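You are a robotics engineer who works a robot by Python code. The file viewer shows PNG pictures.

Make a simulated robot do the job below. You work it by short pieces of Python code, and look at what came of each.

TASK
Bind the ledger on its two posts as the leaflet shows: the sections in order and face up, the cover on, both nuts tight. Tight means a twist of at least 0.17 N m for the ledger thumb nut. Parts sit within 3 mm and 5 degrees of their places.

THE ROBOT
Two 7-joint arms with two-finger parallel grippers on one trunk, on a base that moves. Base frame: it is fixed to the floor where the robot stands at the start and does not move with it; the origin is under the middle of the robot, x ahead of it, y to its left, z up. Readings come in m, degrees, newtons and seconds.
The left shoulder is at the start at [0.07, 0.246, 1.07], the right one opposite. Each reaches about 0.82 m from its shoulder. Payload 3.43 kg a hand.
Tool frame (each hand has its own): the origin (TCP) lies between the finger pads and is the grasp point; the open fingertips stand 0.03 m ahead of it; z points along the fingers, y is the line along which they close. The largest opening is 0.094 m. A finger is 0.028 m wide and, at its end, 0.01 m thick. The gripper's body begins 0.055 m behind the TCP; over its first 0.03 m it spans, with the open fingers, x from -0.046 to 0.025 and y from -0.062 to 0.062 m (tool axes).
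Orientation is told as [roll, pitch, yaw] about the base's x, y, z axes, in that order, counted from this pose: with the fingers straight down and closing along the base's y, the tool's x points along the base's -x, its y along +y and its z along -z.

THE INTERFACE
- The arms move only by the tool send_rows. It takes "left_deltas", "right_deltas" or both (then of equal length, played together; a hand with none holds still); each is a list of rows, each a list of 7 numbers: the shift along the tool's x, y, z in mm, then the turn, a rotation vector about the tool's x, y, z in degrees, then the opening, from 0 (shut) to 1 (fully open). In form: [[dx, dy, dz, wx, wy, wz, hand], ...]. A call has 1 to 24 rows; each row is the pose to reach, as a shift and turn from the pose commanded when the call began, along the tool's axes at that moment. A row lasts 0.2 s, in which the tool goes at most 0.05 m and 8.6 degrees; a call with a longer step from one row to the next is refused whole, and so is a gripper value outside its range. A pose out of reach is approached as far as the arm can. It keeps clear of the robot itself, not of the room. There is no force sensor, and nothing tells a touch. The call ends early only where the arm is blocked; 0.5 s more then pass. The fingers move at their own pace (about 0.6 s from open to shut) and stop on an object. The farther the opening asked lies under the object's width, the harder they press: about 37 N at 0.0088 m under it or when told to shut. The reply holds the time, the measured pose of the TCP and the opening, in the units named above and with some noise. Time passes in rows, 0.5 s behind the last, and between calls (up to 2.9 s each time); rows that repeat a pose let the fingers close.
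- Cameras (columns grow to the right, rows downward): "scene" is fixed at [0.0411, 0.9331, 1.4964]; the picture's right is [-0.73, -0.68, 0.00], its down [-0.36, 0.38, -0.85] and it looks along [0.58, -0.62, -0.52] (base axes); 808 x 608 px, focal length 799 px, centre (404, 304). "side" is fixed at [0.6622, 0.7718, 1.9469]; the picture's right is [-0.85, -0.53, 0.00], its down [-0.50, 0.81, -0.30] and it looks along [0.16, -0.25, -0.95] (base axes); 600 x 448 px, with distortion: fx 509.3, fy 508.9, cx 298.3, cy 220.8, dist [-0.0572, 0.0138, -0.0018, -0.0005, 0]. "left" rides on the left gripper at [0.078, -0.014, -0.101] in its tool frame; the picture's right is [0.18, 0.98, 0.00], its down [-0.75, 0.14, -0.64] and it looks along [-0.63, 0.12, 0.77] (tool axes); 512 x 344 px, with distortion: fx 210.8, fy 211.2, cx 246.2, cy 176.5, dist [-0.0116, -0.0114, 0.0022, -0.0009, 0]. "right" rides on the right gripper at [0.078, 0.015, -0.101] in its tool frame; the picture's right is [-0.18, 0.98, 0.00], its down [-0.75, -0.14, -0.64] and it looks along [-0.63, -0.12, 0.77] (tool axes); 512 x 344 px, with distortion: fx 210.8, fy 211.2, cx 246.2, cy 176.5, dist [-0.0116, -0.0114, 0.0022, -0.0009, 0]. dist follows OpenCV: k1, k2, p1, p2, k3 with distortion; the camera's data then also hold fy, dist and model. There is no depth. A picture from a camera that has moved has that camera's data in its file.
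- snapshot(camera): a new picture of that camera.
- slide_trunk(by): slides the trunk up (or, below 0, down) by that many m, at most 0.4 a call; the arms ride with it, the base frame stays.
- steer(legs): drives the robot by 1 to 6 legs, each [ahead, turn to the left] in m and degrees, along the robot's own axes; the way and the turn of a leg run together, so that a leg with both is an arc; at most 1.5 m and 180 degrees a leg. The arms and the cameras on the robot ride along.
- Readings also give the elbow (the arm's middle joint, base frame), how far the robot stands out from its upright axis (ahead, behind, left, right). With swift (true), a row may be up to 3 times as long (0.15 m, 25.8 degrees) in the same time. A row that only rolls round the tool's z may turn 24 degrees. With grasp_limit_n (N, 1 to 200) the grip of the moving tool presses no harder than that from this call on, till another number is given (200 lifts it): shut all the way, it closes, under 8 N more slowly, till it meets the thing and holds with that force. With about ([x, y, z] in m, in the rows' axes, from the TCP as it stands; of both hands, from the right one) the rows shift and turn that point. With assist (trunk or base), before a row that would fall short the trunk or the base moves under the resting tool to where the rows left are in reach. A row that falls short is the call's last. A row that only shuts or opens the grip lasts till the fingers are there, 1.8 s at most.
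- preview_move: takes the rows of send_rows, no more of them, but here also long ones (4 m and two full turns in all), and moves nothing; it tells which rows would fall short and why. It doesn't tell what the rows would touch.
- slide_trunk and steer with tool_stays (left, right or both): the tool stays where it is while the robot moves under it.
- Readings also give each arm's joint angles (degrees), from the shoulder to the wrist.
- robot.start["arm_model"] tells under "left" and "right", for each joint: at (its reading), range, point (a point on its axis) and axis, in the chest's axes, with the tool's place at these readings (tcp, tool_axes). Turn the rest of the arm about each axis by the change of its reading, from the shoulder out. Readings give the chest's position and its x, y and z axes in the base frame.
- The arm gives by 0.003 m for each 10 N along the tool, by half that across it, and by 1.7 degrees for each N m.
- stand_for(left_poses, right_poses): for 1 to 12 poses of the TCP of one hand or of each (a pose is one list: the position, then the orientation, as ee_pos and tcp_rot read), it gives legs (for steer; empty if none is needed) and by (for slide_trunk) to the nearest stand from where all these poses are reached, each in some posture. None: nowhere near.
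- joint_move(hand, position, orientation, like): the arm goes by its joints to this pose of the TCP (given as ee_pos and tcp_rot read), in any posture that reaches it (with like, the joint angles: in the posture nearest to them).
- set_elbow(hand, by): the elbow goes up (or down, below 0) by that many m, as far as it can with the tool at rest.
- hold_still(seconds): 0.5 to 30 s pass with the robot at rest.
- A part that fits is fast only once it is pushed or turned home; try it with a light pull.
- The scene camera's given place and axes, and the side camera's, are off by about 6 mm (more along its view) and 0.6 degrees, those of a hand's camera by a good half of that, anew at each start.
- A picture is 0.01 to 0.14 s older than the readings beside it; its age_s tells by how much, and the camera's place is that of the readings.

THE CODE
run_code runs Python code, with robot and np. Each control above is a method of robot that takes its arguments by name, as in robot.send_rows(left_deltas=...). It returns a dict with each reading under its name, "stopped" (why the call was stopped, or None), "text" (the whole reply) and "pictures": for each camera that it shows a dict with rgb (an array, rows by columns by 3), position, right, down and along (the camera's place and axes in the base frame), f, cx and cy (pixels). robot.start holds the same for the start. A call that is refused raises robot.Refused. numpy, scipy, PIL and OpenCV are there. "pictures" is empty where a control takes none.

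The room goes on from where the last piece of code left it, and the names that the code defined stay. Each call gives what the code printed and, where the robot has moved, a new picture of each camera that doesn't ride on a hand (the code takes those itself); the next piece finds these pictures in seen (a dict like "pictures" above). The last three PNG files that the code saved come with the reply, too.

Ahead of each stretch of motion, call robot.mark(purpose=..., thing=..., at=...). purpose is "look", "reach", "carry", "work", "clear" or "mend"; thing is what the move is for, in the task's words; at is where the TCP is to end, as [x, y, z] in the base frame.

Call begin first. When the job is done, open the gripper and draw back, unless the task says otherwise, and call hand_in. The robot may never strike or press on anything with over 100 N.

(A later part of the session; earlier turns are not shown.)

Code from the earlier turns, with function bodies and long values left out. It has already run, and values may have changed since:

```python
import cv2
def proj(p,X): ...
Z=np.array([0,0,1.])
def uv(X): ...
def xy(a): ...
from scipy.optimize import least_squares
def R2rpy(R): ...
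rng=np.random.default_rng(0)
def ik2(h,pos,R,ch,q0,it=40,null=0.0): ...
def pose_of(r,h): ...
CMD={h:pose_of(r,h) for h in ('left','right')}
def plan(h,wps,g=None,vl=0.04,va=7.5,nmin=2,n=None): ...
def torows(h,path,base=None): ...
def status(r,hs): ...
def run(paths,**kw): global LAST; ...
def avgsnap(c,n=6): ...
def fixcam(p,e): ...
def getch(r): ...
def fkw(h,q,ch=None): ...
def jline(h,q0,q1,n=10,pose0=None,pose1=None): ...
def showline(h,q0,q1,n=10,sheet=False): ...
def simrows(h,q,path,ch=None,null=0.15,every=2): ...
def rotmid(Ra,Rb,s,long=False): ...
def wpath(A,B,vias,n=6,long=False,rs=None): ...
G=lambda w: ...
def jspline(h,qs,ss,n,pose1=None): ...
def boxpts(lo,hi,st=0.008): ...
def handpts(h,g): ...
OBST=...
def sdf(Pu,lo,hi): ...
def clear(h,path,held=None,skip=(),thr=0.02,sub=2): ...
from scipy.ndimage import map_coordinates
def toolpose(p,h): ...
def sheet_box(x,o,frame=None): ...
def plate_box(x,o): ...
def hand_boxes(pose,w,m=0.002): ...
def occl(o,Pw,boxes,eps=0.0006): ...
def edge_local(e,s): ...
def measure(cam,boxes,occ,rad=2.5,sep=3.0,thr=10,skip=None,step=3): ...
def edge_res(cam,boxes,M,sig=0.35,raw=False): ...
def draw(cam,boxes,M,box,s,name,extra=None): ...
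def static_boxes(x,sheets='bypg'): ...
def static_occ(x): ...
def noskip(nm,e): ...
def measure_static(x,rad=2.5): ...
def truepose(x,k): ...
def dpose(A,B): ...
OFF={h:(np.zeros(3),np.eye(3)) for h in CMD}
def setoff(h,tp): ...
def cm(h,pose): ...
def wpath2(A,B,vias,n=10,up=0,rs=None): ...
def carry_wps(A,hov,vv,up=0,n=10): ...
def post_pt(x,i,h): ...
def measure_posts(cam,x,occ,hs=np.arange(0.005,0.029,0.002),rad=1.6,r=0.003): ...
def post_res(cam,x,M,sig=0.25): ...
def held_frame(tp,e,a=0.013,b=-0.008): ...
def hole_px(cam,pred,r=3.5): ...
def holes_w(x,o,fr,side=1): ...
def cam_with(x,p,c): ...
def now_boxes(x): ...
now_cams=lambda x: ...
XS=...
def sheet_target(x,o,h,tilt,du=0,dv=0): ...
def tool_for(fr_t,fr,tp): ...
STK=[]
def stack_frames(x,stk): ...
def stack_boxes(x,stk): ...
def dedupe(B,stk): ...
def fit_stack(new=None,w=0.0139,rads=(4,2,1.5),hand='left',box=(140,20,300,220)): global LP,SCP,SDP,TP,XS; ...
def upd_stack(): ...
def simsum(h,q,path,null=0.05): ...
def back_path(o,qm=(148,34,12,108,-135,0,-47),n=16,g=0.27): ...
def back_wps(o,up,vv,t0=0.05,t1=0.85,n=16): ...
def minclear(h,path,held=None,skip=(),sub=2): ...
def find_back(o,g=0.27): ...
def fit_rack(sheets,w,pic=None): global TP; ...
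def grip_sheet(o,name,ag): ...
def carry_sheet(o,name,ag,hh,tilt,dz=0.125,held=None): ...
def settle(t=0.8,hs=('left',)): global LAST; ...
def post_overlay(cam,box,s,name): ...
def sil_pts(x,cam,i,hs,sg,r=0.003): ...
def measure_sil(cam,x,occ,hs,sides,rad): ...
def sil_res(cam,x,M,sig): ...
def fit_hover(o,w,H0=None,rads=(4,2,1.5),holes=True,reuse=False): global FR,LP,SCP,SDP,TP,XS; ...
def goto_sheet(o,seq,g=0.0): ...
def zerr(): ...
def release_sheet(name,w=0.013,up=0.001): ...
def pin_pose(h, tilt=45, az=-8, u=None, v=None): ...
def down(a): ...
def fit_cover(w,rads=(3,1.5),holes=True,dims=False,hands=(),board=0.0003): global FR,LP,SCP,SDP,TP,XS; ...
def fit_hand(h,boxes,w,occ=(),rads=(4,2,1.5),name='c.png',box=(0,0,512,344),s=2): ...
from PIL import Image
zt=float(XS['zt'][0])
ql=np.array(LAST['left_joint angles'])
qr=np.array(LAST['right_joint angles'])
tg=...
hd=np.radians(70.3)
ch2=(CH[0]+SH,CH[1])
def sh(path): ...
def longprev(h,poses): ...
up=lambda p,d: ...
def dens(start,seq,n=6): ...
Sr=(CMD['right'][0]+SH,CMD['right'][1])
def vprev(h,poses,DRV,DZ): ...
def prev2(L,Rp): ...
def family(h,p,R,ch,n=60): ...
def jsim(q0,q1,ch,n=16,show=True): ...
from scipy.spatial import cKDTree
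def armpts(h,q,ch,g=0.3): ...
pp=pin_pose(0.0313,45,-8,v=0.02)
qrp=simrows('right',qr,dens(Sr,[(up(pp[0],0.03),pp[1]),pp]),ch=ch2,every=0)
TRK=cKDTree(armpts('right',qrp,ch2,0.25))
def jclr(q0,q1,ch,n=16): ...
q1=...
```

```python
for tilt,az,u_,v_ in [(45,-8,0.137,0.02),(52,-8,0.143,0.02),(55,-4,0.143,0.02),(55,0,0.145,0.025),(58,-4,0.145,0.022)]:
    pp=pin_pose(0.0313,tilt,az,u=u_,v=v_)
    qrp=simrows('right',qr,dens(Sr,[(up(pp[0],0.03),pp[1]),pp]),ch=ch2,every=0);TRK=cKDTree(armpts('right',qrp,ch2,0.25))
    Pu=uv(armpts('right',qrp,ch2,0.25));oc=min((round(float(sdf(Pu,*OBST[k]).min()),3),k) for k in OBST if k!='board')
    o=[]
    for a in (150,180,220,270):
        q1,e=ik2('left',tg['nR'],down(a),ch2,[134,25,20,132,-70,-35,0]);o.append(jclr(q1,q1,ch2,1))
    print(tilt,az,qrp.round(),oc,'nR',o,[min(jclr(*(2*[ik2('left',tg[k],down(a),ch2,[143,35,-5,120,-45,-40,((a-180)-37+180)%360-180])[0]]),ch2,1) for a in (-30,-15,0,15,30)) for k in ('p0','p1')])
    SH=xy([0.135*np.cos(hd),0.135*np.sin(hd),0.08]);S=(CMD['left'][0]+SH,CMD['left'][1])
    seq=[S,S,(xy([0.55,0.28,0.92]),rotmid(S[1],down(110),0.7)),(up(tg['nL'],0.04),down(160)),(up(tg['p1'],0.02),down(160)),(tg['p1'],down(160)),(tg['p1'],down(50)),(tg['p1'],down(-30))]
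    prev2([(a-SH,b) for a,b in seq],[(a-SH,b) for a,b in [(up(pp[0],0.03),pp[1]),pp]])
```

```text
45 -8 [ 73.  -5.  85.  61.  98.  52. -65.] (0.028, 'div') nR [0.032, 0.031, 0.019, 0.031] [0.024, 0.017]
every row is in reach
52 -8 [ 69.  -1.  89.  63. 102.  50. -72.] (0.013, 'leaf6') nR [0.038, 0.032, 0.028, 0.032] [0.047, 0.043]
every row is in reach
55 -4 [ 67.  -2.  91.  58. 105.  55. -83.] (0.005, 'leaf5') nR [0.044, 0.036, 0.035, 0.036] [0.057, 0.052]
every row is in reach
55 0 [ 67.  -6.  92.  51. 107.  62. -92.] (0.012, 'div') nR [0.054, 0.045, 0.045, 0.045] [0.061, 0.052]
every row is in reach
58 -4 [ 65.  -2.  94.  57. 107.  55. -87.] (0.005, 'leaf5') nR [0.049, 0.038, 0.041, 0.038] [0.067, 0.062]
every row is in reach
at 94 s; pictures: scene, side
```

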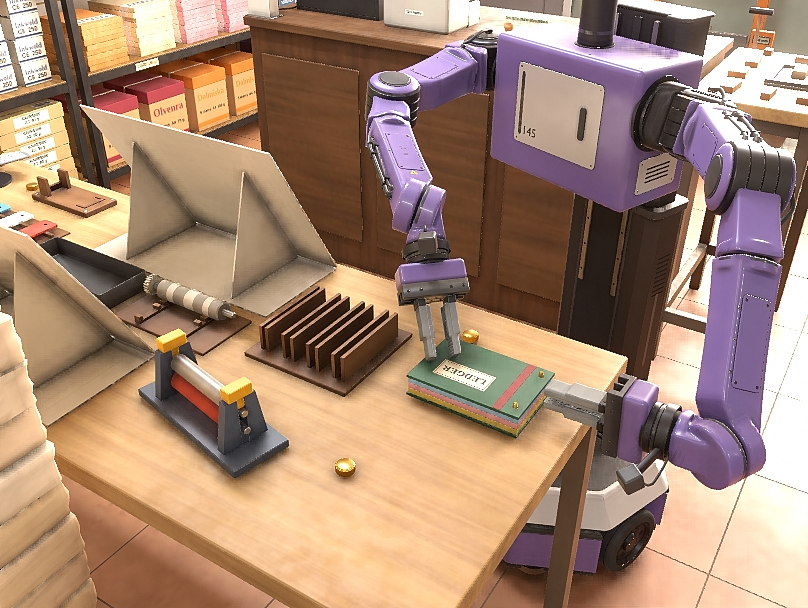

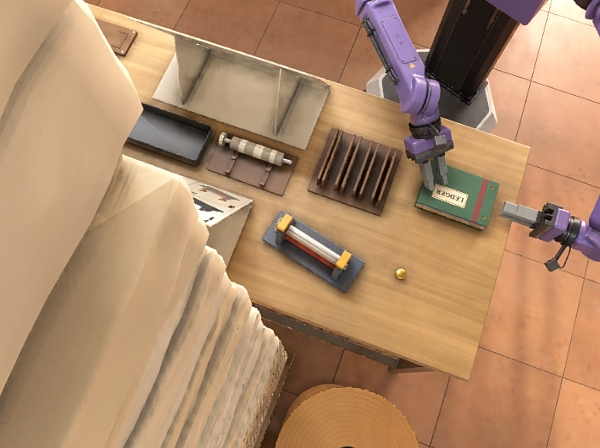

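```python
def oclr(h,q,ch,g=0.25,skip=('board',)):
    Pu=uv(armpts(h,q,ch,g));d={}
    for k in OBST:
        if k not in skip: kk=k[:4];d[kk]=min(d.get(kk,9),round(float(sdf(Pu,*OBST[k]).min()),3))
    return {k:v for k,v in d.items() if v<0.07}
for tilt,az,u_,v_ in [(48,-2,0.143,0.022),(48,2,0.143,0.02),(50,0,0.143,0.015),(50,4,0.143,0.012),(50,4,0.143,0.02)]:
    pp=pin_pose(0.0313,tilt,az,u=u_,v=v_)
    qrp=simrows('right',qr,dens(Sr,[(up(pp[0],0.03),pp[1]),pp]),ch=ch2,every=0);TRK=cKDTree(armpts('right',qrp,ch2,0.25))
    o=[]
    for a in (150,180,220,270):
        q1,e=ik2('left',tg['nR'],down(a),ch2,[134,25,20,132,-70,-35,0]);o.append(jclr(q1,q1,ch2,1))
    print(tilt,az,v_,qrp.round(),uv(fkw('right',qrp,ch2)[2][3]).round(2),oclr('right',qrp,ch2),'nR',o,[min(jclr(*(2*[ik2('left',tg[k],down(a),ch2,[143,35,-5,120,-45,-40,((a-180)-37+180)%360-180])[0]]),ch2,1) for a in (-30,-15,0,15,30)) for k in ('p0','p1')])
    print(vprev('right',[(up(pp[0],0.03),pp[1]),pp],0.135,0.08),vprev('right',[(up(pp[0],0.03),pp[1]),pp],0.125,0.08))
print('ride',oclr('right',qr,ch2,skip=()),oclr('left',ql,ch2,skip=()))
```

```text
48 -2 0.022 [ 71.  -6.  88.  55. 102.  59. -81.] [ 1.02 -0.13  1.06] {'tabl': 0.033, 'rack': 0.06, 'div': 0.023, 'leaf': 0.016} nR [0.043, 0.04, 0.032, 0.04] [0.038, 0.03]
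every row is in reach every row is in reach
48 2 0.02 [ 71.  -8.  88.  51. 103.  64. -88.] [ 1.01 -0.13  1.06] {'tabl': 0.033, 'rack': 0.06, 'div': 0.022, 'leaf': 0.02} nR [0.045, 0.041, 0.034, 0.041] [0.038, 0.029]
every row is in reach every row is in reach
50 0 0.015 [ 70.  -5.  89.  56. 104.  60. -84.] [ 1.03 -0.13  1.05] {'tabl': 0.033, 'rack': 0.057, 'div': 0.02, 'leaf': 0.012} nR [0.04, 0.035, 0.031, 0.035] [0.042, 0.036]
every row is in reach every row is in reach
50 4 0.012 [ 70.  -7.  89.  52. 105.  65. -91.] [ 1.02 -0.13  1.05] {'tabl': 0.033, 'rack': 0.057, 'div': 0.018, 'leaf': 0.017} nR [0.042, 0.035, 0.033, 0.035] [0.043, 0.033]
every row is in reach every row is in reach
50 4 0.02 [ 70.  -9.  89.  48. 105.  66. -94.] [ 1.01 -0.13  1.06] {'tabl': 0.033, 'rack': 0.057, 'div': 0.019, 'leaf': 0.02} nR [0.049, 0.043, 0.039, 0.043] [0.044, 0.034]
every row is in reach every row is in reach
ride {'pres': 0.024, 'leaf': 0.047} {}
at 94 s; pictures: scene, side
```

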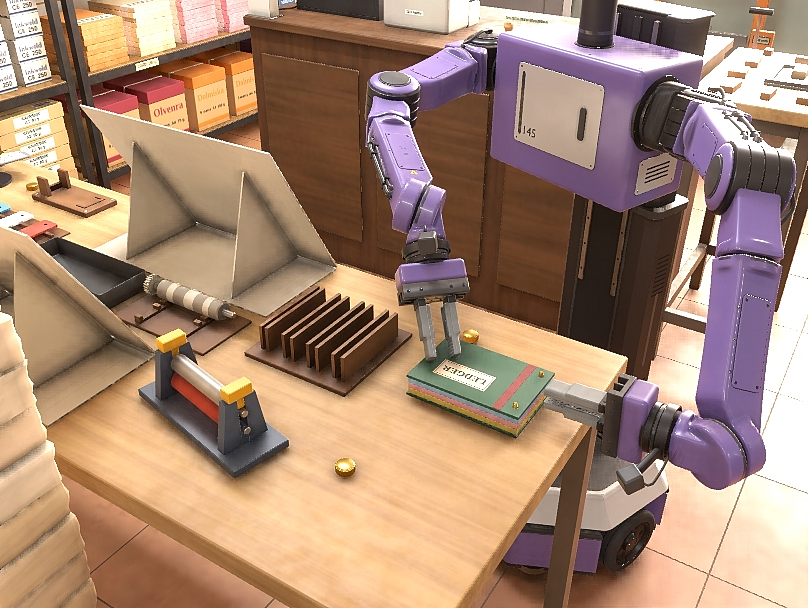

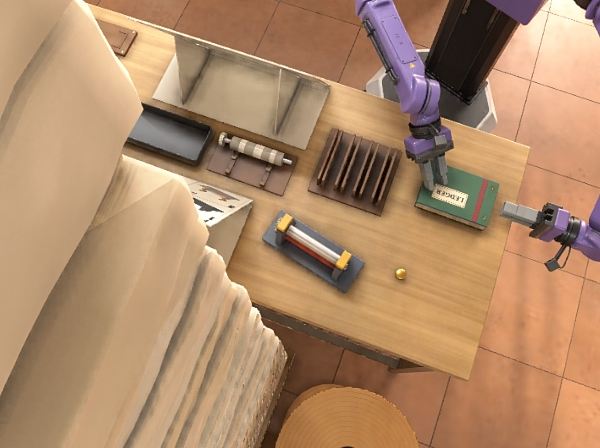

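```python
robot.mark(purpose="clear",thing="cover",at=[float(a) for a in CMD['right'][0]+Z*0.08])
r=robot.slide_trunk(by=0.08);LAST=r
for h in ('left','right'): CMD[h]=(CMD[h][0]+Z*0.08,CMD[h][1])
status(r,('left','right'))
if not r['stopped']:
    robot.mark(purpose="reach",thing="thumb nut",at=[float(a) for a in CMD['left'][0]+SH*[1,1,0]])
    r=robot.steer(legs=[[0.135,0]],tool_stays='right');LAST=r
    CMD['left']=pose_of(r,'left');status(r,('left','right'));print(r['text'])
    CH=getch(r)
```

```text
left uv [0.463  0.1218 0.93  ] err mm [-0.1  2.8 -2.8] rot err [0.04 0.04 0.01] w 0.0086 q [106.1, 44.9, -5.0, 61.6, -158.6, 122.9, -94.2] elbow [ 0.35 -0.1   1.18]
right uv [0.6678 0.1053 0.9405] err mm [-1.2  0.7 -1.7] rot err [-0.17  0.03  0.04] w 0.0241 q [88.1, -6.8, 78.7, 58.6, 83.7, 40.4, -10.1] elbow [ 0.98 -0.24  1.13]
t 95.5 stopped None chest [ 0.6855 -0.5126  1.1498] []
left uv [0.5084 0.2462 0.9307] err mm [0. 0. 0.] rot err [0. 0. 0.] w 0.0086 q [106.5, 44.9, -5.2, 62.0, -158.5, 122.6, -94.1] elbow [0.4  0.03 1.18]
right uv [0.6653 0.103  0.943 ] err mm [-3.6 -1.6  0.8] rot err [-0.12 -0.02  0.07] w 0.0241 q [96.4, -0.1, 72.9, 92.6, 53.2, 40.9, 35.7] elbow [ 1.06 -0.12  1.18]
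t 98.9 stopped None chest [ 0.7294 -0.3883  1.1495] []
clock: 98.9
left_ee_pos: [0.4544, 0.3355, 0.9307]
left_tcp_rot: [86.7, 0.0, -79.9]
left_gripper_width: 0.0086
left_joint angles: [106.5, 44.9, -5.2, 62.0, -158.5, 122.6, -94.1]
left_elbow: [0.3847, 0.0986, 1.1796]
right_ee_pos: [0.635, 0.2236, 0.943]
right_tcp_rot: [-0.1, 44.9, -34.1]
right_gripper_width: 0.0241
right_joint angles: [96.4, -0.1, 72.9, 92.6, 53.2, 40.9, 35.7]
right_elbow: [1.0604, 0.0741, 1.1757]
trunk travel left (down, up): [-0.73, 0.11]
robot x, y, heading: [0.7918, -0.2451, 81.2]
stands out: [0.584, 0.272, 0.655, 0.309]
chest position: [0.7884, -0.2475, 1.1495]
chest axes: [[0.1561, 0.9877, 0.0], [-0.9877, 0.1561, -0.0003], [-0.0003, 0.0, 1.0]]
at 99 s; pictures: scene, side
```

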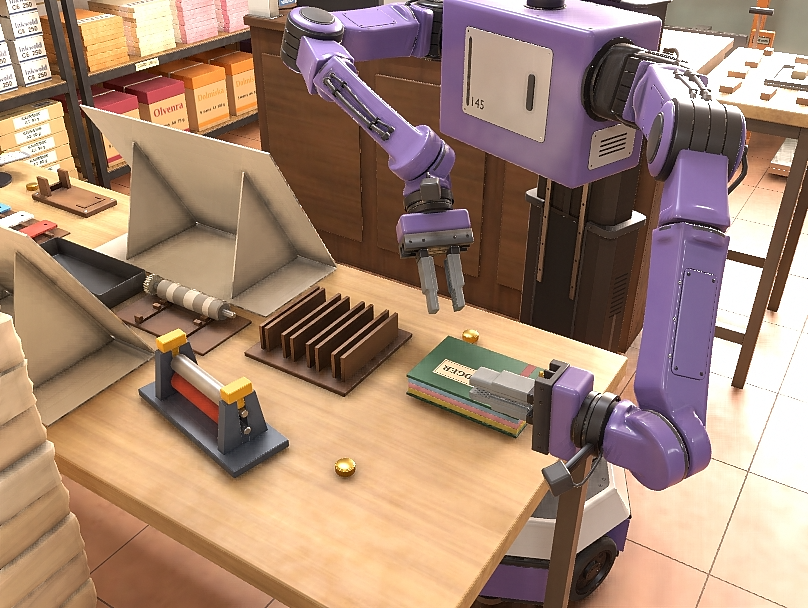

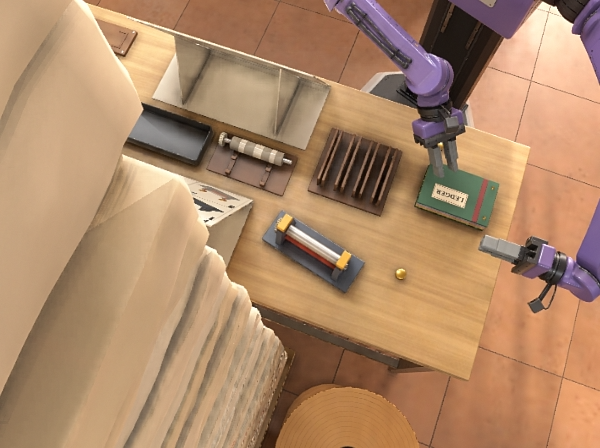

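```python
ql=np.array(LAST['left_joint angles']);qr=np.array(LAST['right_joint angles']);CMD['right']=pose_of(LAST,'right')
TRK=cKDTree(armpts('right',qr,CH,0.25))
for pos in ([0.655,0.335,0.90],[0.65,0.335,0.915]):
  for a in (250,280,300):
    for like in ([109,23,31,54,-20,-76,-40+a-180],[100,32,55,54,-40,-86,-30+a-180]):
        q1,e=ik2('left',xy(pos),down(a),CH,like)
        print(pos,a,q1.round().astype(int),round(e,3),[float(v) for v in jsim(ql,q1,CH,show=False)],jclr(ql,q1,CH))
q1,e=ik2('left',xy([0.655,0.335,0.90]),down(280),CH,[109,23,31,54,-20,-76,60]);jsim(ql,q1,CH)
seq=[(tg['nL'],down(280)),(up(tg['nL'],0.05),down(290)),(up(tg['p1'],0.025),down(365)),(tg['p1'],down(365)),(tg['p1'],down(265)),(tg['p1'],down(165)),(tg['p1'],down(65))]
simrows('left',q1,dens(fkw('left',q1,CH)[:2],seq),every=6)
```

```text
[0.655, 0.335, 0.9] 250 [106  21  32  49 -18 -79  30] 0.0 [0.179, 0.891, 0.049] 0.071
[0.655, 0.335, 0.9] 250 [ 98  29  56  49 -38 -87  39] 0.0 [0.159, 0.886, 0.047] 0.073
[0.655, 0.335, 0.9] 280 [106  21  32  49 -18 -79  60] 0.0 [0.179, 0.891, 0.051] 0.071
[0.655, 0.335, 0.9] 280 [ 98  29  56  49 -38 -87  69] 0.0 [0.159, 0.886, 0.049] 0.071
[0.655, 0.335, 0.9] 300 [106  21  32  49 -18 -79  80] 0.0 [0.179, 0.891, 0.052] 0.071
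[0.655, 0.335, 0.9] 300 [ 98  29  56  49 -38 -87  89] 0.0 [0.159, 0.886, 0.05] 0.074
[0.65, 0.335, 0.915] 250 [108  22  32  50 -18 -80  30] 0.0 [0.177, 0.903, 0.058] 0.082
[0.65, 0.335, 0.915] 250 [100  30  56  50 -38 -89  40] 0.0 [0.158, 0.897, 0.058] 0.08
[0.65, 0.335, 0.915] 280 [108  22  32  50 -18 -80  60] 0.0 [0.178, 0.903, 0.059] 0.079
[0.65, 0.335, 0.915] 280 [100  30  56  50 -38 -89  70] 0.0 [0.158, 0.897, 0.059] 0.08
[0.65, 0.335, 0.915] 300 [108  22  32  50 -18 -80  80] 0.0 [0.178, 0.903, 0.057] 0.08
[0.65, 0.335, 0.915] 300 [100  30  56  50 -38 -89  90] 0.0 [0.158, 0.897, 0.057] 0.08
0.0 tcp [0.51 0.24 0.93] z [ 1.   -0.01 -0.06] x [0.01 1.   0.  ] el [0.39 0.02 1.18] dev 0.00 clr 0.087
0.12 tcp [0.54 0.31 0.92] z [ 0.96  0.2  -0.18] x [-0.21  0.98 -0.02] el [0.41 0.03 1.18] dev 0.04 clr 0.089
0.25 tcp [0.56 0.38 0.93] z [ 0.85  0.46 -0.26] x [-0.5   0.86 -0.11] el [0.43 0.03 1.19] dev 0.09 clr 0.094
0.38 tcp [0.57 0.44 0.93] z [ 0.64  0.69 -0.32] x [-0.76  0.58 -0.28] el [0.44 0.04 1.19] dev 0.14 clr 0.097
0.5 tcp [0.56 0.48 0.93] z [ 0.39  0.82 -0.42] x [-0.86  0.16 -0.49] el [0.46 0.04 1.19] dev 0.17 clr 0.086
0.62 tcp [0.56 0.48 0.92] z [ 0.16  0.79 -0.58] x [-0.72 -0.31 -0.62] el [0.48 0.04 1.19] dev 0.18 clr 0.081
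0.75 tcp [0.58 0.46 0.9 ] z [ 0.02  0.62 -0.78] x [-0.41 -0.71 -0.58] el [0.49 0.05 1.2 ] dev 0.14 clr 0.065
0.88 tcp [0.61 0.4  0.89] z [-0.02  0.34 -0.94] x [-0.07 -0.94 -0.34] el [0.51 0.05 1.2 ] dev 0.08 clr 0.059
1.0 tcp [0.65 0.33 0.9 ] z [ 0.  0. -1.] x [ 0.17 -0.98 -0.  ] el [0.53 0.05 1.2 ] dev 0.00 clr 0.054
5 tcp [0.66 0.34 0.83] z [ 0. -0. -1.] [ 95.  18.  33.  38. -18. -75.  56.] step 2 m 36 e 0.000 wr [0.66 0.34 1.02] el [0.55 0.05 1.15]
11 tcp [0.66 0.34 0.88] z [ 0.  0. -1.] [103.  19.  31.  44. -16. -78.  68.] step 2 m 42 e 0.000 wr [0.66 0.34 1.07] el [0.54 0.05 1.19]
17 tcp [0.52 0.15 0.89] z [ 0.  0. -1.] [146.  27.  -8. 112. -23. -38. 131.] step 8 m 24 e 0.000 wr [0.52 0.15 1.08] el [ 0.45 -0.04  1.35]
23 tcp [0.52 0.15 0.86] z [ 0.  0. -1.] [142.  27.  -7. 111. -25. -35. 130.] step 1 m 28 e 0.000 wr [0.52 0.15 1.05] el [ 0.45 -0.02  1.33]
29 tcp [0.52 0.15 0.86] z [ 0.  0. -1.] [142.  50.   6. 111. -54. -54.  57.] step 14 m 28 e 0.000 wr [0.52 0.15 1.05] el [ 0.36 -0.04  1.28]
35 tcp [0.52 0.15 0.86] z [ 0.  0. -1.] [135.  66.  21. 111. -63. -70. -33.] step 16 m 33 e 0.000 wr [0.52 0.15 1.05] el [ 0.31 -0.05  1.22]
41 tcp [0.52 0.15 0.86] z [ 0.  0. -1.] [ 127.   72.   32.  111.  -66.  -77. -130.] step 16 m 33 e 0.000 wr [0.52 0.15 1.05] el [ 0.3  -0.06  1.19]
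at 99 s; pictures: none, as the robot has not moved
```

```python
pos=xy([0.658,0.337,0.90]);R=down(280)
q1,e=ik2('left',pos,R,CH,[104,24,38,49,-24,-81,62]);print(q1.round(),jsim(ql,q1,CH,show=False))
robot.mark(purpose="reach",thing="thumb nut",at=[float(a) for a in pos])
r=robot.joint_move(hand='left',position=[float(a) for a in pos],orientation=[float(a) for a in R2rpy(R)],like=[float(a) for a in q1]);LAST=r
CMD['left']=(pos,R);status(r,('left','right'));print(r['text'])
a=avgsnap('left',3);Image.fromarray(np.uint8(a['rgb'])).resize((1024,688),Image.BICUBIC).save('a.png')
a=avgsnap('right',3);Image.fromarray(np.uint8(a['rgb'])).resize((1024,688),Image.BICUBIC).save('b.png')
```

```text
[104.  23.  39.  47. -23. -81.  62.] (np.float64(0.175), np.float64(0.89), np.float64(0.051))
left uv [0.6578 0.3364 0.8996] err mm [-0.2 -0.6 -0.4] rot err [ 0.08  0.12 -0.1 ] w 0.0086 q [104.2, 23.4, 38.4, 48.4, -24.2, -80.5, 62.5] elbow [0.52 0.05 1.2 ]
right uv [0.6655 0.1031 0.943 ] err mm [0.2 0.2 0. ] rot err [0. 0. 0.] w 0.0241 q [96.2, -0.1, 72.7, 92.5, 52.9, 40.7, 35.8] elbow [ 1.05 -0.12  1.18]
t 103.9 stopped None chest [ 0.731  -0.3872  1.1521] []
clock: 103.9
left_ee_pos: [0.5847, 0.4517, 0.8996]
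left_tcp_rot: [0.1, -0.1, 110.5]
left_gripper_width: 0.0086
left_joint angles: [104.2, 23.4, 38.4, 48.4, -24.2, -80.5, 62.5]
left_elbow: [0.5035, 0.1433, 1.196]
right_ee_pos: [0.6352, 0.2238, 0.943]
right_tcp_rot: [-0.1, 44.9, -34.1]
right_gripper_width: 0.0241
right_joint angles: [96.2, -0.1, 72.7, 92.5, 52.9, 40.7, 35.8]
right_elbow: [1.0578, 0.0727, 1.1753]
trunk travel left (down, up): [-0.73, 0.11]
robot x, y, heading: [0.7917, -0.2452, 81.2]
stands out: [0.715, 0.272, 0.418, 0.309]
chest position: [0.7897, -0.2461, 1.1521]
chest axes: [[0.1564, 0.9877, -0.0001], [-0.9877, 0.1564, -0.0001], [-0.0001, 0.0001, 1.0]]
at 104 s; pictures: scene, side, a.png, b.png
```

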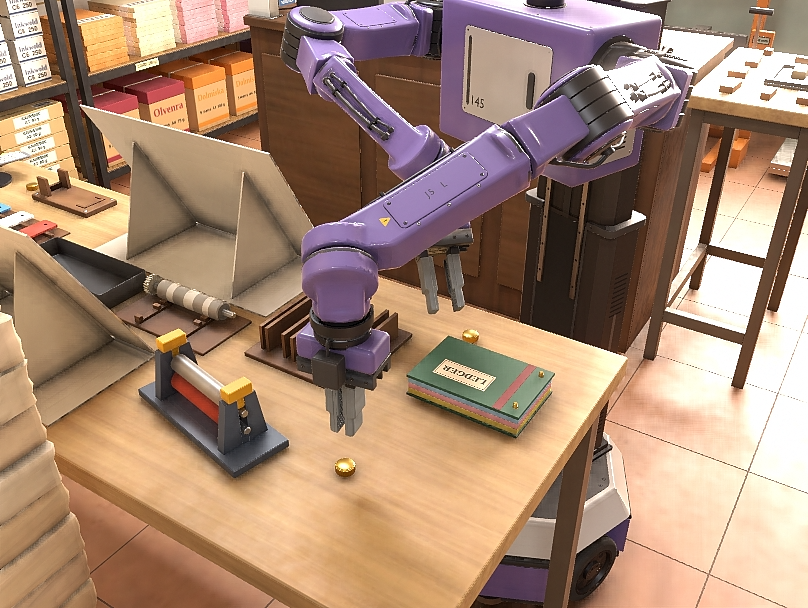

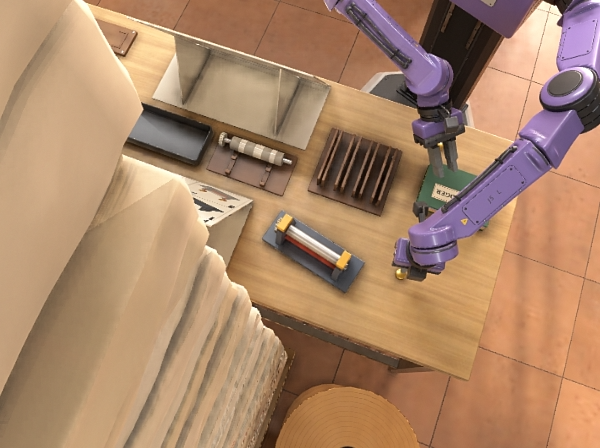

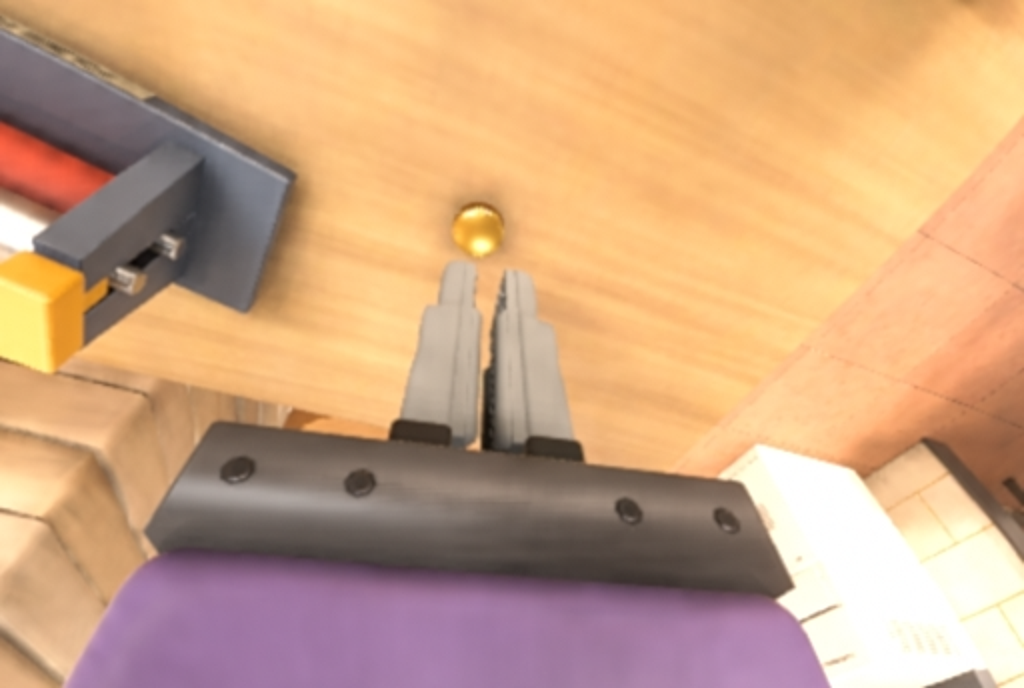

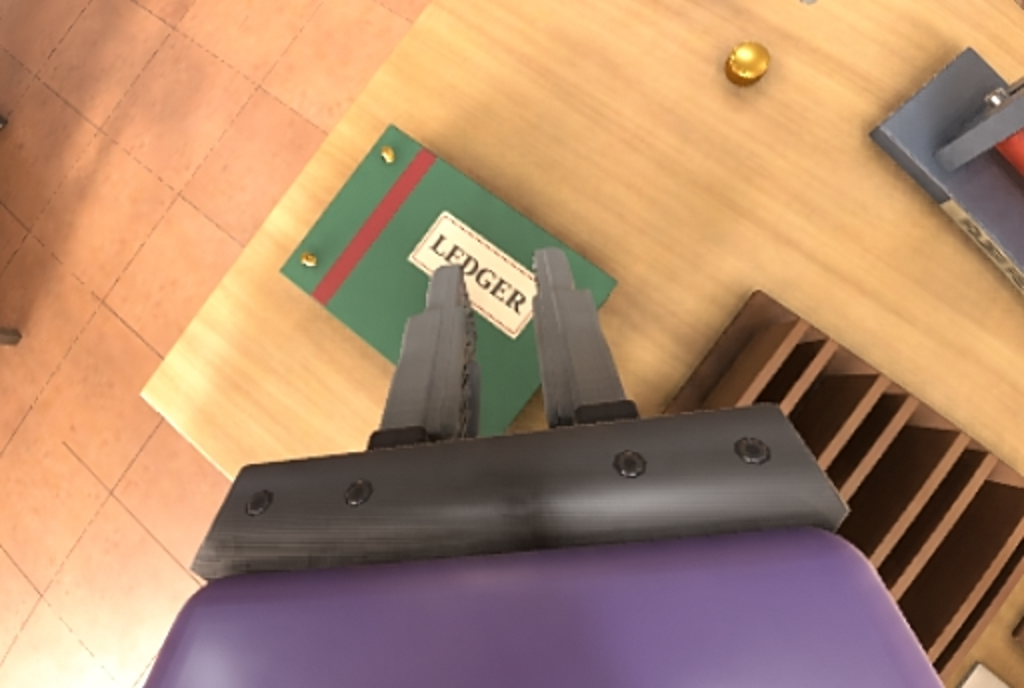

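```python
PL=avgsnap('left',6);PR=avgsnap('right',6);PS=avgsnap('scene',5)
def circ(c,r,R=np.eye(3),n=48):
    t=np.linspace(0,2*np.pi,n,endpoint=False);return c+(np.c_[np.cos(t),np.sin(t),0*t]*r)@R.T
def zoom(cam,c,rad,s,curves=(),pts=None):
    q=proj(cam,np.array([c]))[0];x0,y0=int(q[0])-rad,int(q[1])-rad
    im=np.uint8(np.clip(cam['rgb'],0,255));im=cv2.copyMakeBorder(im,100,100,100,100,cv2.BORDER_CONSTANT)[y0+100:y0+100+2*rad,x0+100:x0+100+2*rad]
    im=cv2.resize(im,None,fx=s,fy=s,interpolation=cv2.INTER_CUBIC).copy()
    for cv_,col in zip(curves,[(255,0,0),(0,0,255),(0,255,255),(255,0,255),(0,255,0),(255,255,255)]*3):
        for a in proj(cam,cv_): cv2.circle(im,(int(round((a[0]-x0+.5)*s)),int(round((a[1]-y0+.5)*s))),1,col,-1)
    if pts is not None:
        for a in pts: cv2.circle(im,(int(round((a[0]-x0+.5)*s)),int(round((a[1]-y0+.5)*s))),2,(0,255,0),-1)
    return im
c=xy([*XS['n1'],zt]);cur=[circ(c,0.013),circ(c+Z*0.011,0.013)]
cams=[fixcam(PL,XS['cam_left']),fixcam(PR,XS['cam_right']),cam_with(XS,PS,'scene')]
Image.fromarray(np.vstack([np.hstack([zoom(k,c+Z*.005,22,10) for k in cams]),np.hstack([zoom(k,c+Z*.005,22,10,cur) for k in cams])])).save('a.png')
```

```text
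at 104 s; pictures: a.png
```

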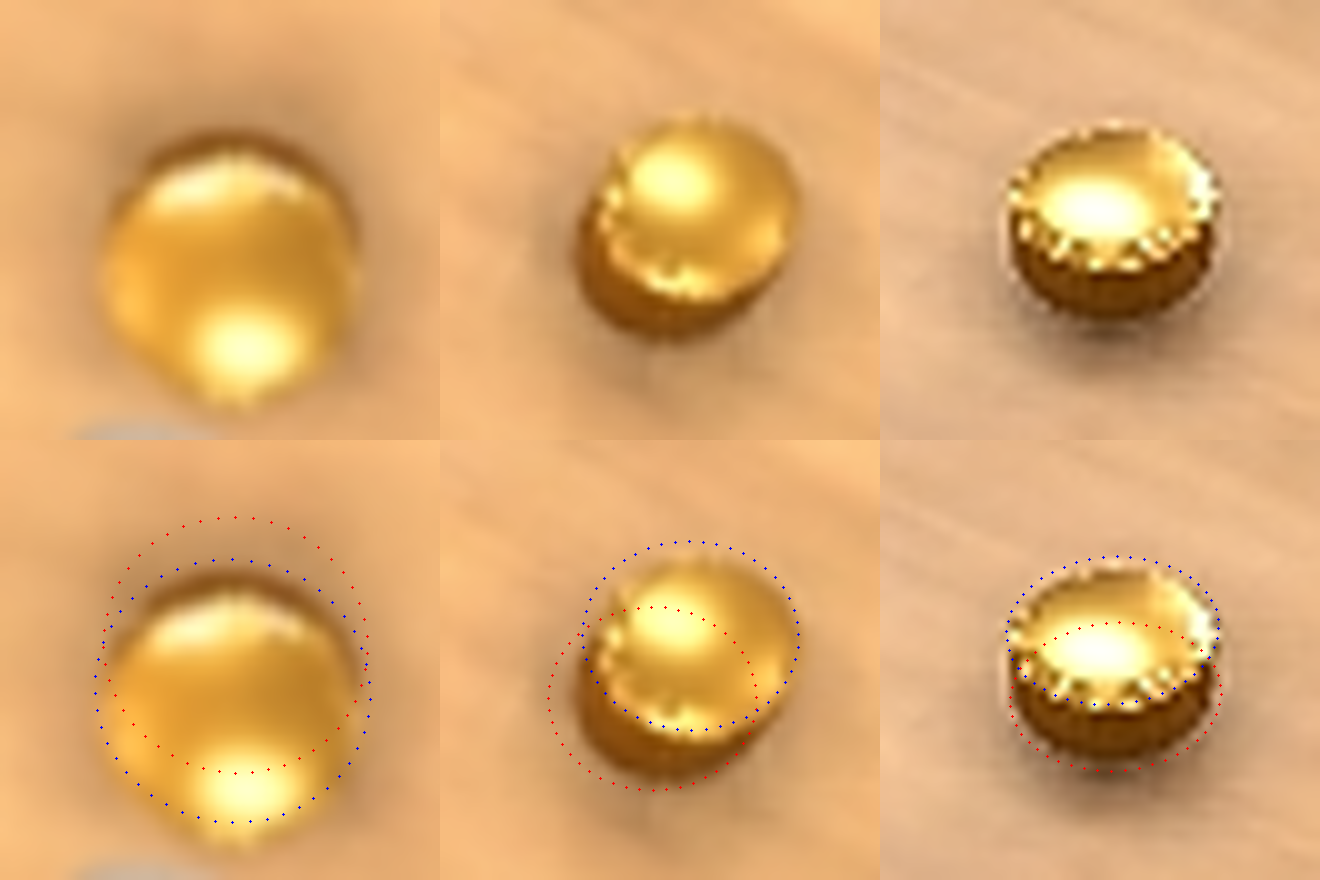

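```python
from scipy.spatial import ConvexHull
def hull2(cam,c,R,r,z0,z1,n=72):
    P_=proj(cam,np.vstack([circ(c+R[:,2]*z0,r,R,n),circ(c+R[:,2]*z1,r,R,n)]));return P_,ConvexHull(P_)
def hull_d(cam,c,R,r,z0,z1,pts):
    P_,h=hull2(cam,c,R,r,z0,z1);return (pts@h.equations[:,:2].T+h.equations[:,2]).max(1)
def hull_meas(cam,c,R,r,z0,z1,rad=3,occ=(),wt=(0,0,1),thr=8,step=1.5):
    P_,h=hull2(cam,c,R,r,z0,z1);V_=P_[h.vertices];V_=np.vstack([V_,V_[:1]]);s=np.r_[0,np.cumsum(np.linalg.norm(np.diff(V_,axis=0),axis=1))]
    ss=np.arange(0,s[-1],step);Q=np.c_[np.interp(ss,s,V_[:,0]),np.interp(ss,s,V_[:,1])];T=np.roll(Q,-1,0)-np.roll(Q,1,0);T/=np.linalg.norm(T,axis=1)[:,None];N=np.c_[T[:,1],-T[:,0]]
    N*=np.sign(((Q-Q.mean(0))*N).sum(1))[:,None]
    img=cam['rgb'].astype(float)@np.array(wt,float);offs=np.arange(-rad-1,rad+1.01,0.25);out=[]
    mask=np.zeros(img.shape,np.uint8)
    for (bc,bR,hf) in occ:
        cs=bc+(np.array([[i,j,k] for i in(-1,1) for j in(-1,1) for k in(-1,1)])*hf)@bR.T
        if ((cs-cam['position'])@np.array(cam['along'])>0.03).all(): cv2.fillConvexPoly(mask,cv2.convexHull(np.int32(np.round(proj(cam,cs)))),1)
    for q0,n,t in zip(Q,N,T):
        if not(2<q0[0]<img.shape[1]-3 and 2<q0[1]<img.shape[0]-3) or mask[int(round(q0[1])),int(round(q0[0]))]: continue
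        q=q0+offs[:,None,None]*n+np.array([-.7,0,.7])[None,:,None]*t
        pr=map_coordinates(img,[q[...,1],q[...,0]],order=1).mean(1);g=pr[4:]-pr[:-4];oo=offs[2:-2]
        j=np.argmax(g*np.exp(-oo**2/(2*rad**2)))
        if g[j]<thr or j<2 or j>len(g)-3: continue
        lo=hi=j
        while lo>0 and g[lo-1]>0.6*g[j] and j-lo<6: lo-=1
        while hi<len(g)-1 and g[hi+1]>0.6*g[j] and hi-j<6: hi+=1
        w=g[lo:hi+1]-0.6*g[j];out.append(q0+(w*oo[lo:hi+1]).sum()/w.sum()*n)
    return np.array(out).reshape(-1,2)
I3=np.eye(3);ims=[]
for k,nm in zip(cams,'LRS'):
    z=np.array([*XS['n1'],0.0122,0.001,0.010])
    for rad in (4,2.5,1.5):
        pts=hull_meas(k,xy([z[0],z[1],zt]),I3,*z[2:],rad=rad,thr=5)
        f=lambda z:np.r_[hull_d(k,xy([z[0],z[1],zt]),I3,*z[2:],pts)/0.3,(z[3]+z[4]-0.011)/0.0005]
        z=least_squares(f,z,loss='soft_l1',x_scale=0.001,diff_step=None).x
    print(nm,z,len(pts),np.median(np.abs(f(z)))*0.3)
    c=xy([z[0],z[1],zt]);ims.append(zoom(k,c+Z*.005,22,10,[circ(c+Z*z[3],z[2]),circ(c+Z*z[4],z[2])],pts))
Image.fromarray(np.hstack(ims)).save('a.png')
```

```text
L [0.6597 0.3431 0.0126 0.0005 0.0105] 59 0.30824560365446985
R [0.6627 0.3394 0.0127 0.0018 0.0092] 48 0.16251134322476446
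S [0.6608 0.3395 0.0122 0.0013 0.0097] 42 0.19271711992121257
at 104 s; pictures: a.png
```

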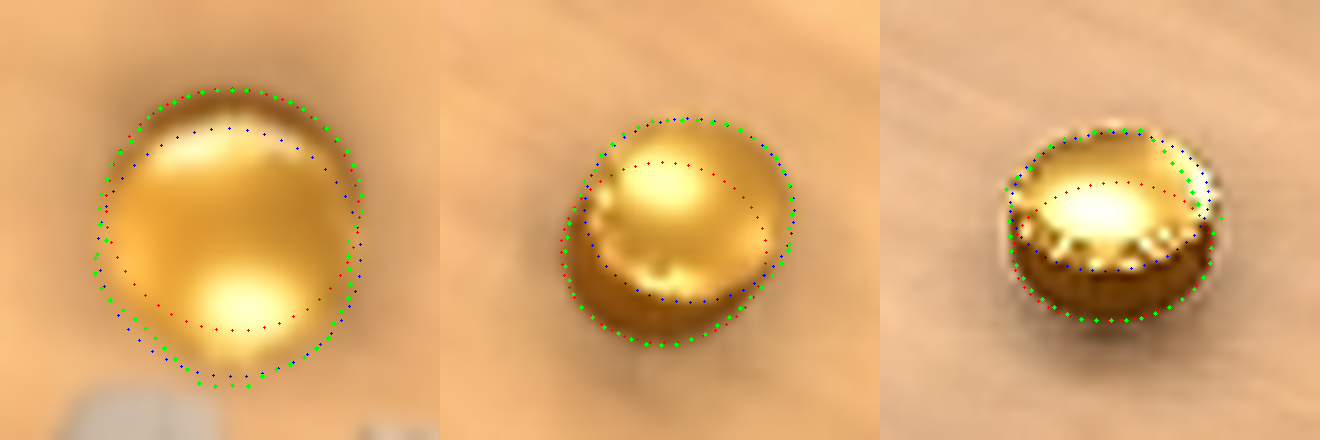

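```python
SB=stack_boxes(XS,STK)
TR,camRr=fit_hand('right',SB,0.024,name='b.png');setoff('right',TR);OFF['right']=(OFF['right'][0],np.eye(3))
pp=pin_pose(0.0313,48,0,u=0.141,v=0.02)
hov=cm('right',(pp[0]+Z*0.014,pp[1]))
pathR=plan('right',[hov],g=0.25)
qq=simrows('right',qr,pathR,every=4);print(oclr('right',qq,CH));clear('right',pathR)
pos=xy([0.6602,0.3420,zt+0.0385]);g0=0.48
pathL=plan('left',[(pos,down(280))],g=g0,vl=0.016,n=7)
clear('left',pathL,skip=('n1',))
N=len(pathR);pl=pathL+[pathL[-1]]*(N-len(pathL))
print(N,robot.preview_move(left_deltas=torows('left',pl),right_deltas=torows('right',pathR))['text'])
```

```text
right pic [-0.0011 -0.0009 -0.0008 -0.0005  0.0007  0.0004] 84 0.07 true-cmd (array([ 0.68, -0.97, -0.68]), array([-0.02,  0.1 , -0.01]))
3 tcp [0.67 0.12 0.9 ] z [-0.69  0.23 -0.69] [ 84.   1.  78.  76.  98.  38. -38.] step 23 m 24 e 0.000 wr [0.8  0.08 1.03] el [ 1.06 -0.13  1.11]
6 tcp [0.68 0.13 0.88] z [-0.74 -0.   -0.67] [ 75.  -7.  85.  54. 109.  60. -84.] step 8 m 16 e 0.000 wr [0.82 0.13 1.  ] el [ 1.02 -0.13  1.07]
{'tabl': 0.048, 'div': 0.037, 'leaf': 0.023}
rows 7 close: [((0.0129, 6), ('fing', 'board'))]
rows 7 close: [((0.0088, 6), ('fing', 'table'))]
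7 every row is in reach
at 104 s; pictures: scene, side, b.png
```

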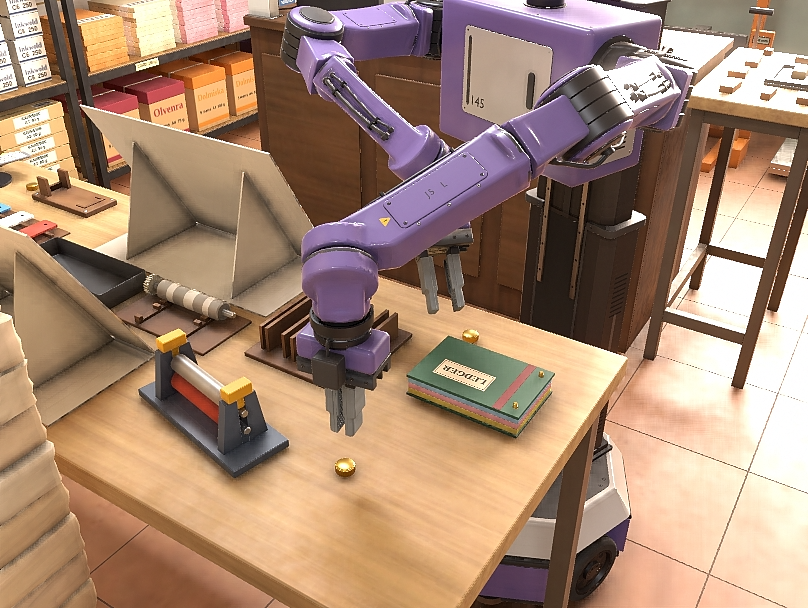

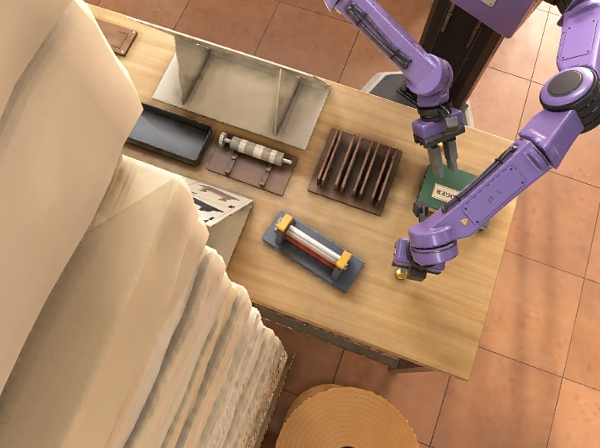

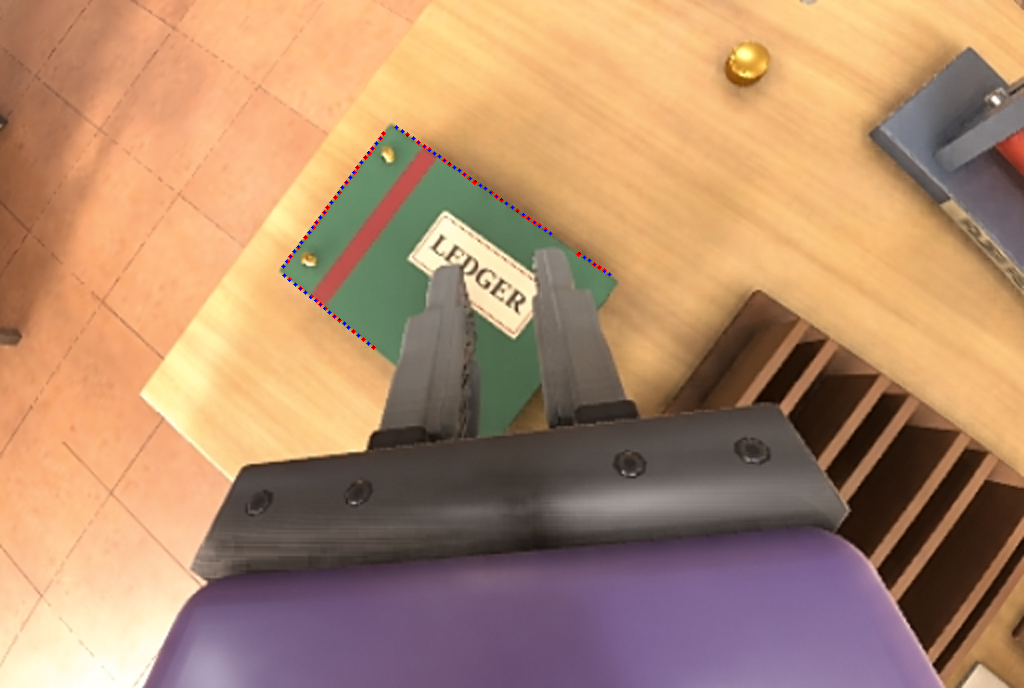

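```python
pathR=plan('right',[hov],g=0.25,n=10)
q=qr;m=[]
for a in pathR:
    q=simrows('right',q,[a],every=0);m.append(oclr('right',q,CH).get('leaf',0.07))
print(m)
pathL=plan('left',[(pos,down(280))],g=g0,vl=0.016,n=8)
robot.mark(purpose="reach",thing="thumb nut",at=[float(a) for a in pos])
run({'left':pathL,'right':pathR})
PL=avgsnap('left',6);PR=avgsnap('right',4);PS=avgsnap('scene',5)
cams=[fixcam(PL,XS['cam_left']),fixcam(PR,XS['cam_right']),cam_with(XS,PS,'scene')]
c=xy([0.6605,0.3400,zt])
tp=toolpose(PL,'left');w=LAST['left_gripper_width']
def fing(tp,w,zf=0.03):
    o=[]
    for s in (-1,1):
        for a in np.linspace(-1,1,15): o+=[[a*.014,s*w/2,zf],[a*.014,s*(w/2+.01),zf]]
    return tp[0]+np.array(o)@tp[1].T
cur=[circ(c,0.0125),circ(c+Z*0.010,0.0125),fing(tp,w)]
Image.fromarray(np.hstack([zoom(cams[0],c+Z*.005,55,6,cur),zoom(cams[2],c+Z*.012,33,10,cur)])).save('a.png')
Image.fromarray(PR['rgb']).resize((1024,688),Image.BICUBIC).save('b.png')
```

```text
[0.07, 0.07, 0.07, 0.067, 0.052, 0.042, 0.036, 0.029, 0.024, 0.022]
left uv [0.6595 0.3413 0.8369] err mm [-0.7 -0.7 -0.2] rot err [-0.02  0.1  -0.1 ] w 0.0455 q [94.2, 19.5, 38.3, 38.6, -23.3, -76.6, 57.6] elbow [0.54 0.05 1.15]
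right uv [0.6773 0.1322 0.8762] err mm [ 1.4 -1.3 -0.2] rot err [ 0.   -0.1  -0.23] w 0.0241 q [74.6, -6.2, 85.2, 55.0, 106.9, 59.8, -82.9] elbow [ 1.02 -0.13  1.07]
t 106.5 stopped None chest [ 0.7311 -0.3872  1.1521] ["left joints allow a turn about the tool's z of: [240.0, -120.0]", "right joints allow a turn about the tool's z of: [270.0, -90.0]"]
at 107 s; pictures: scene, side, a.png, b.png
```

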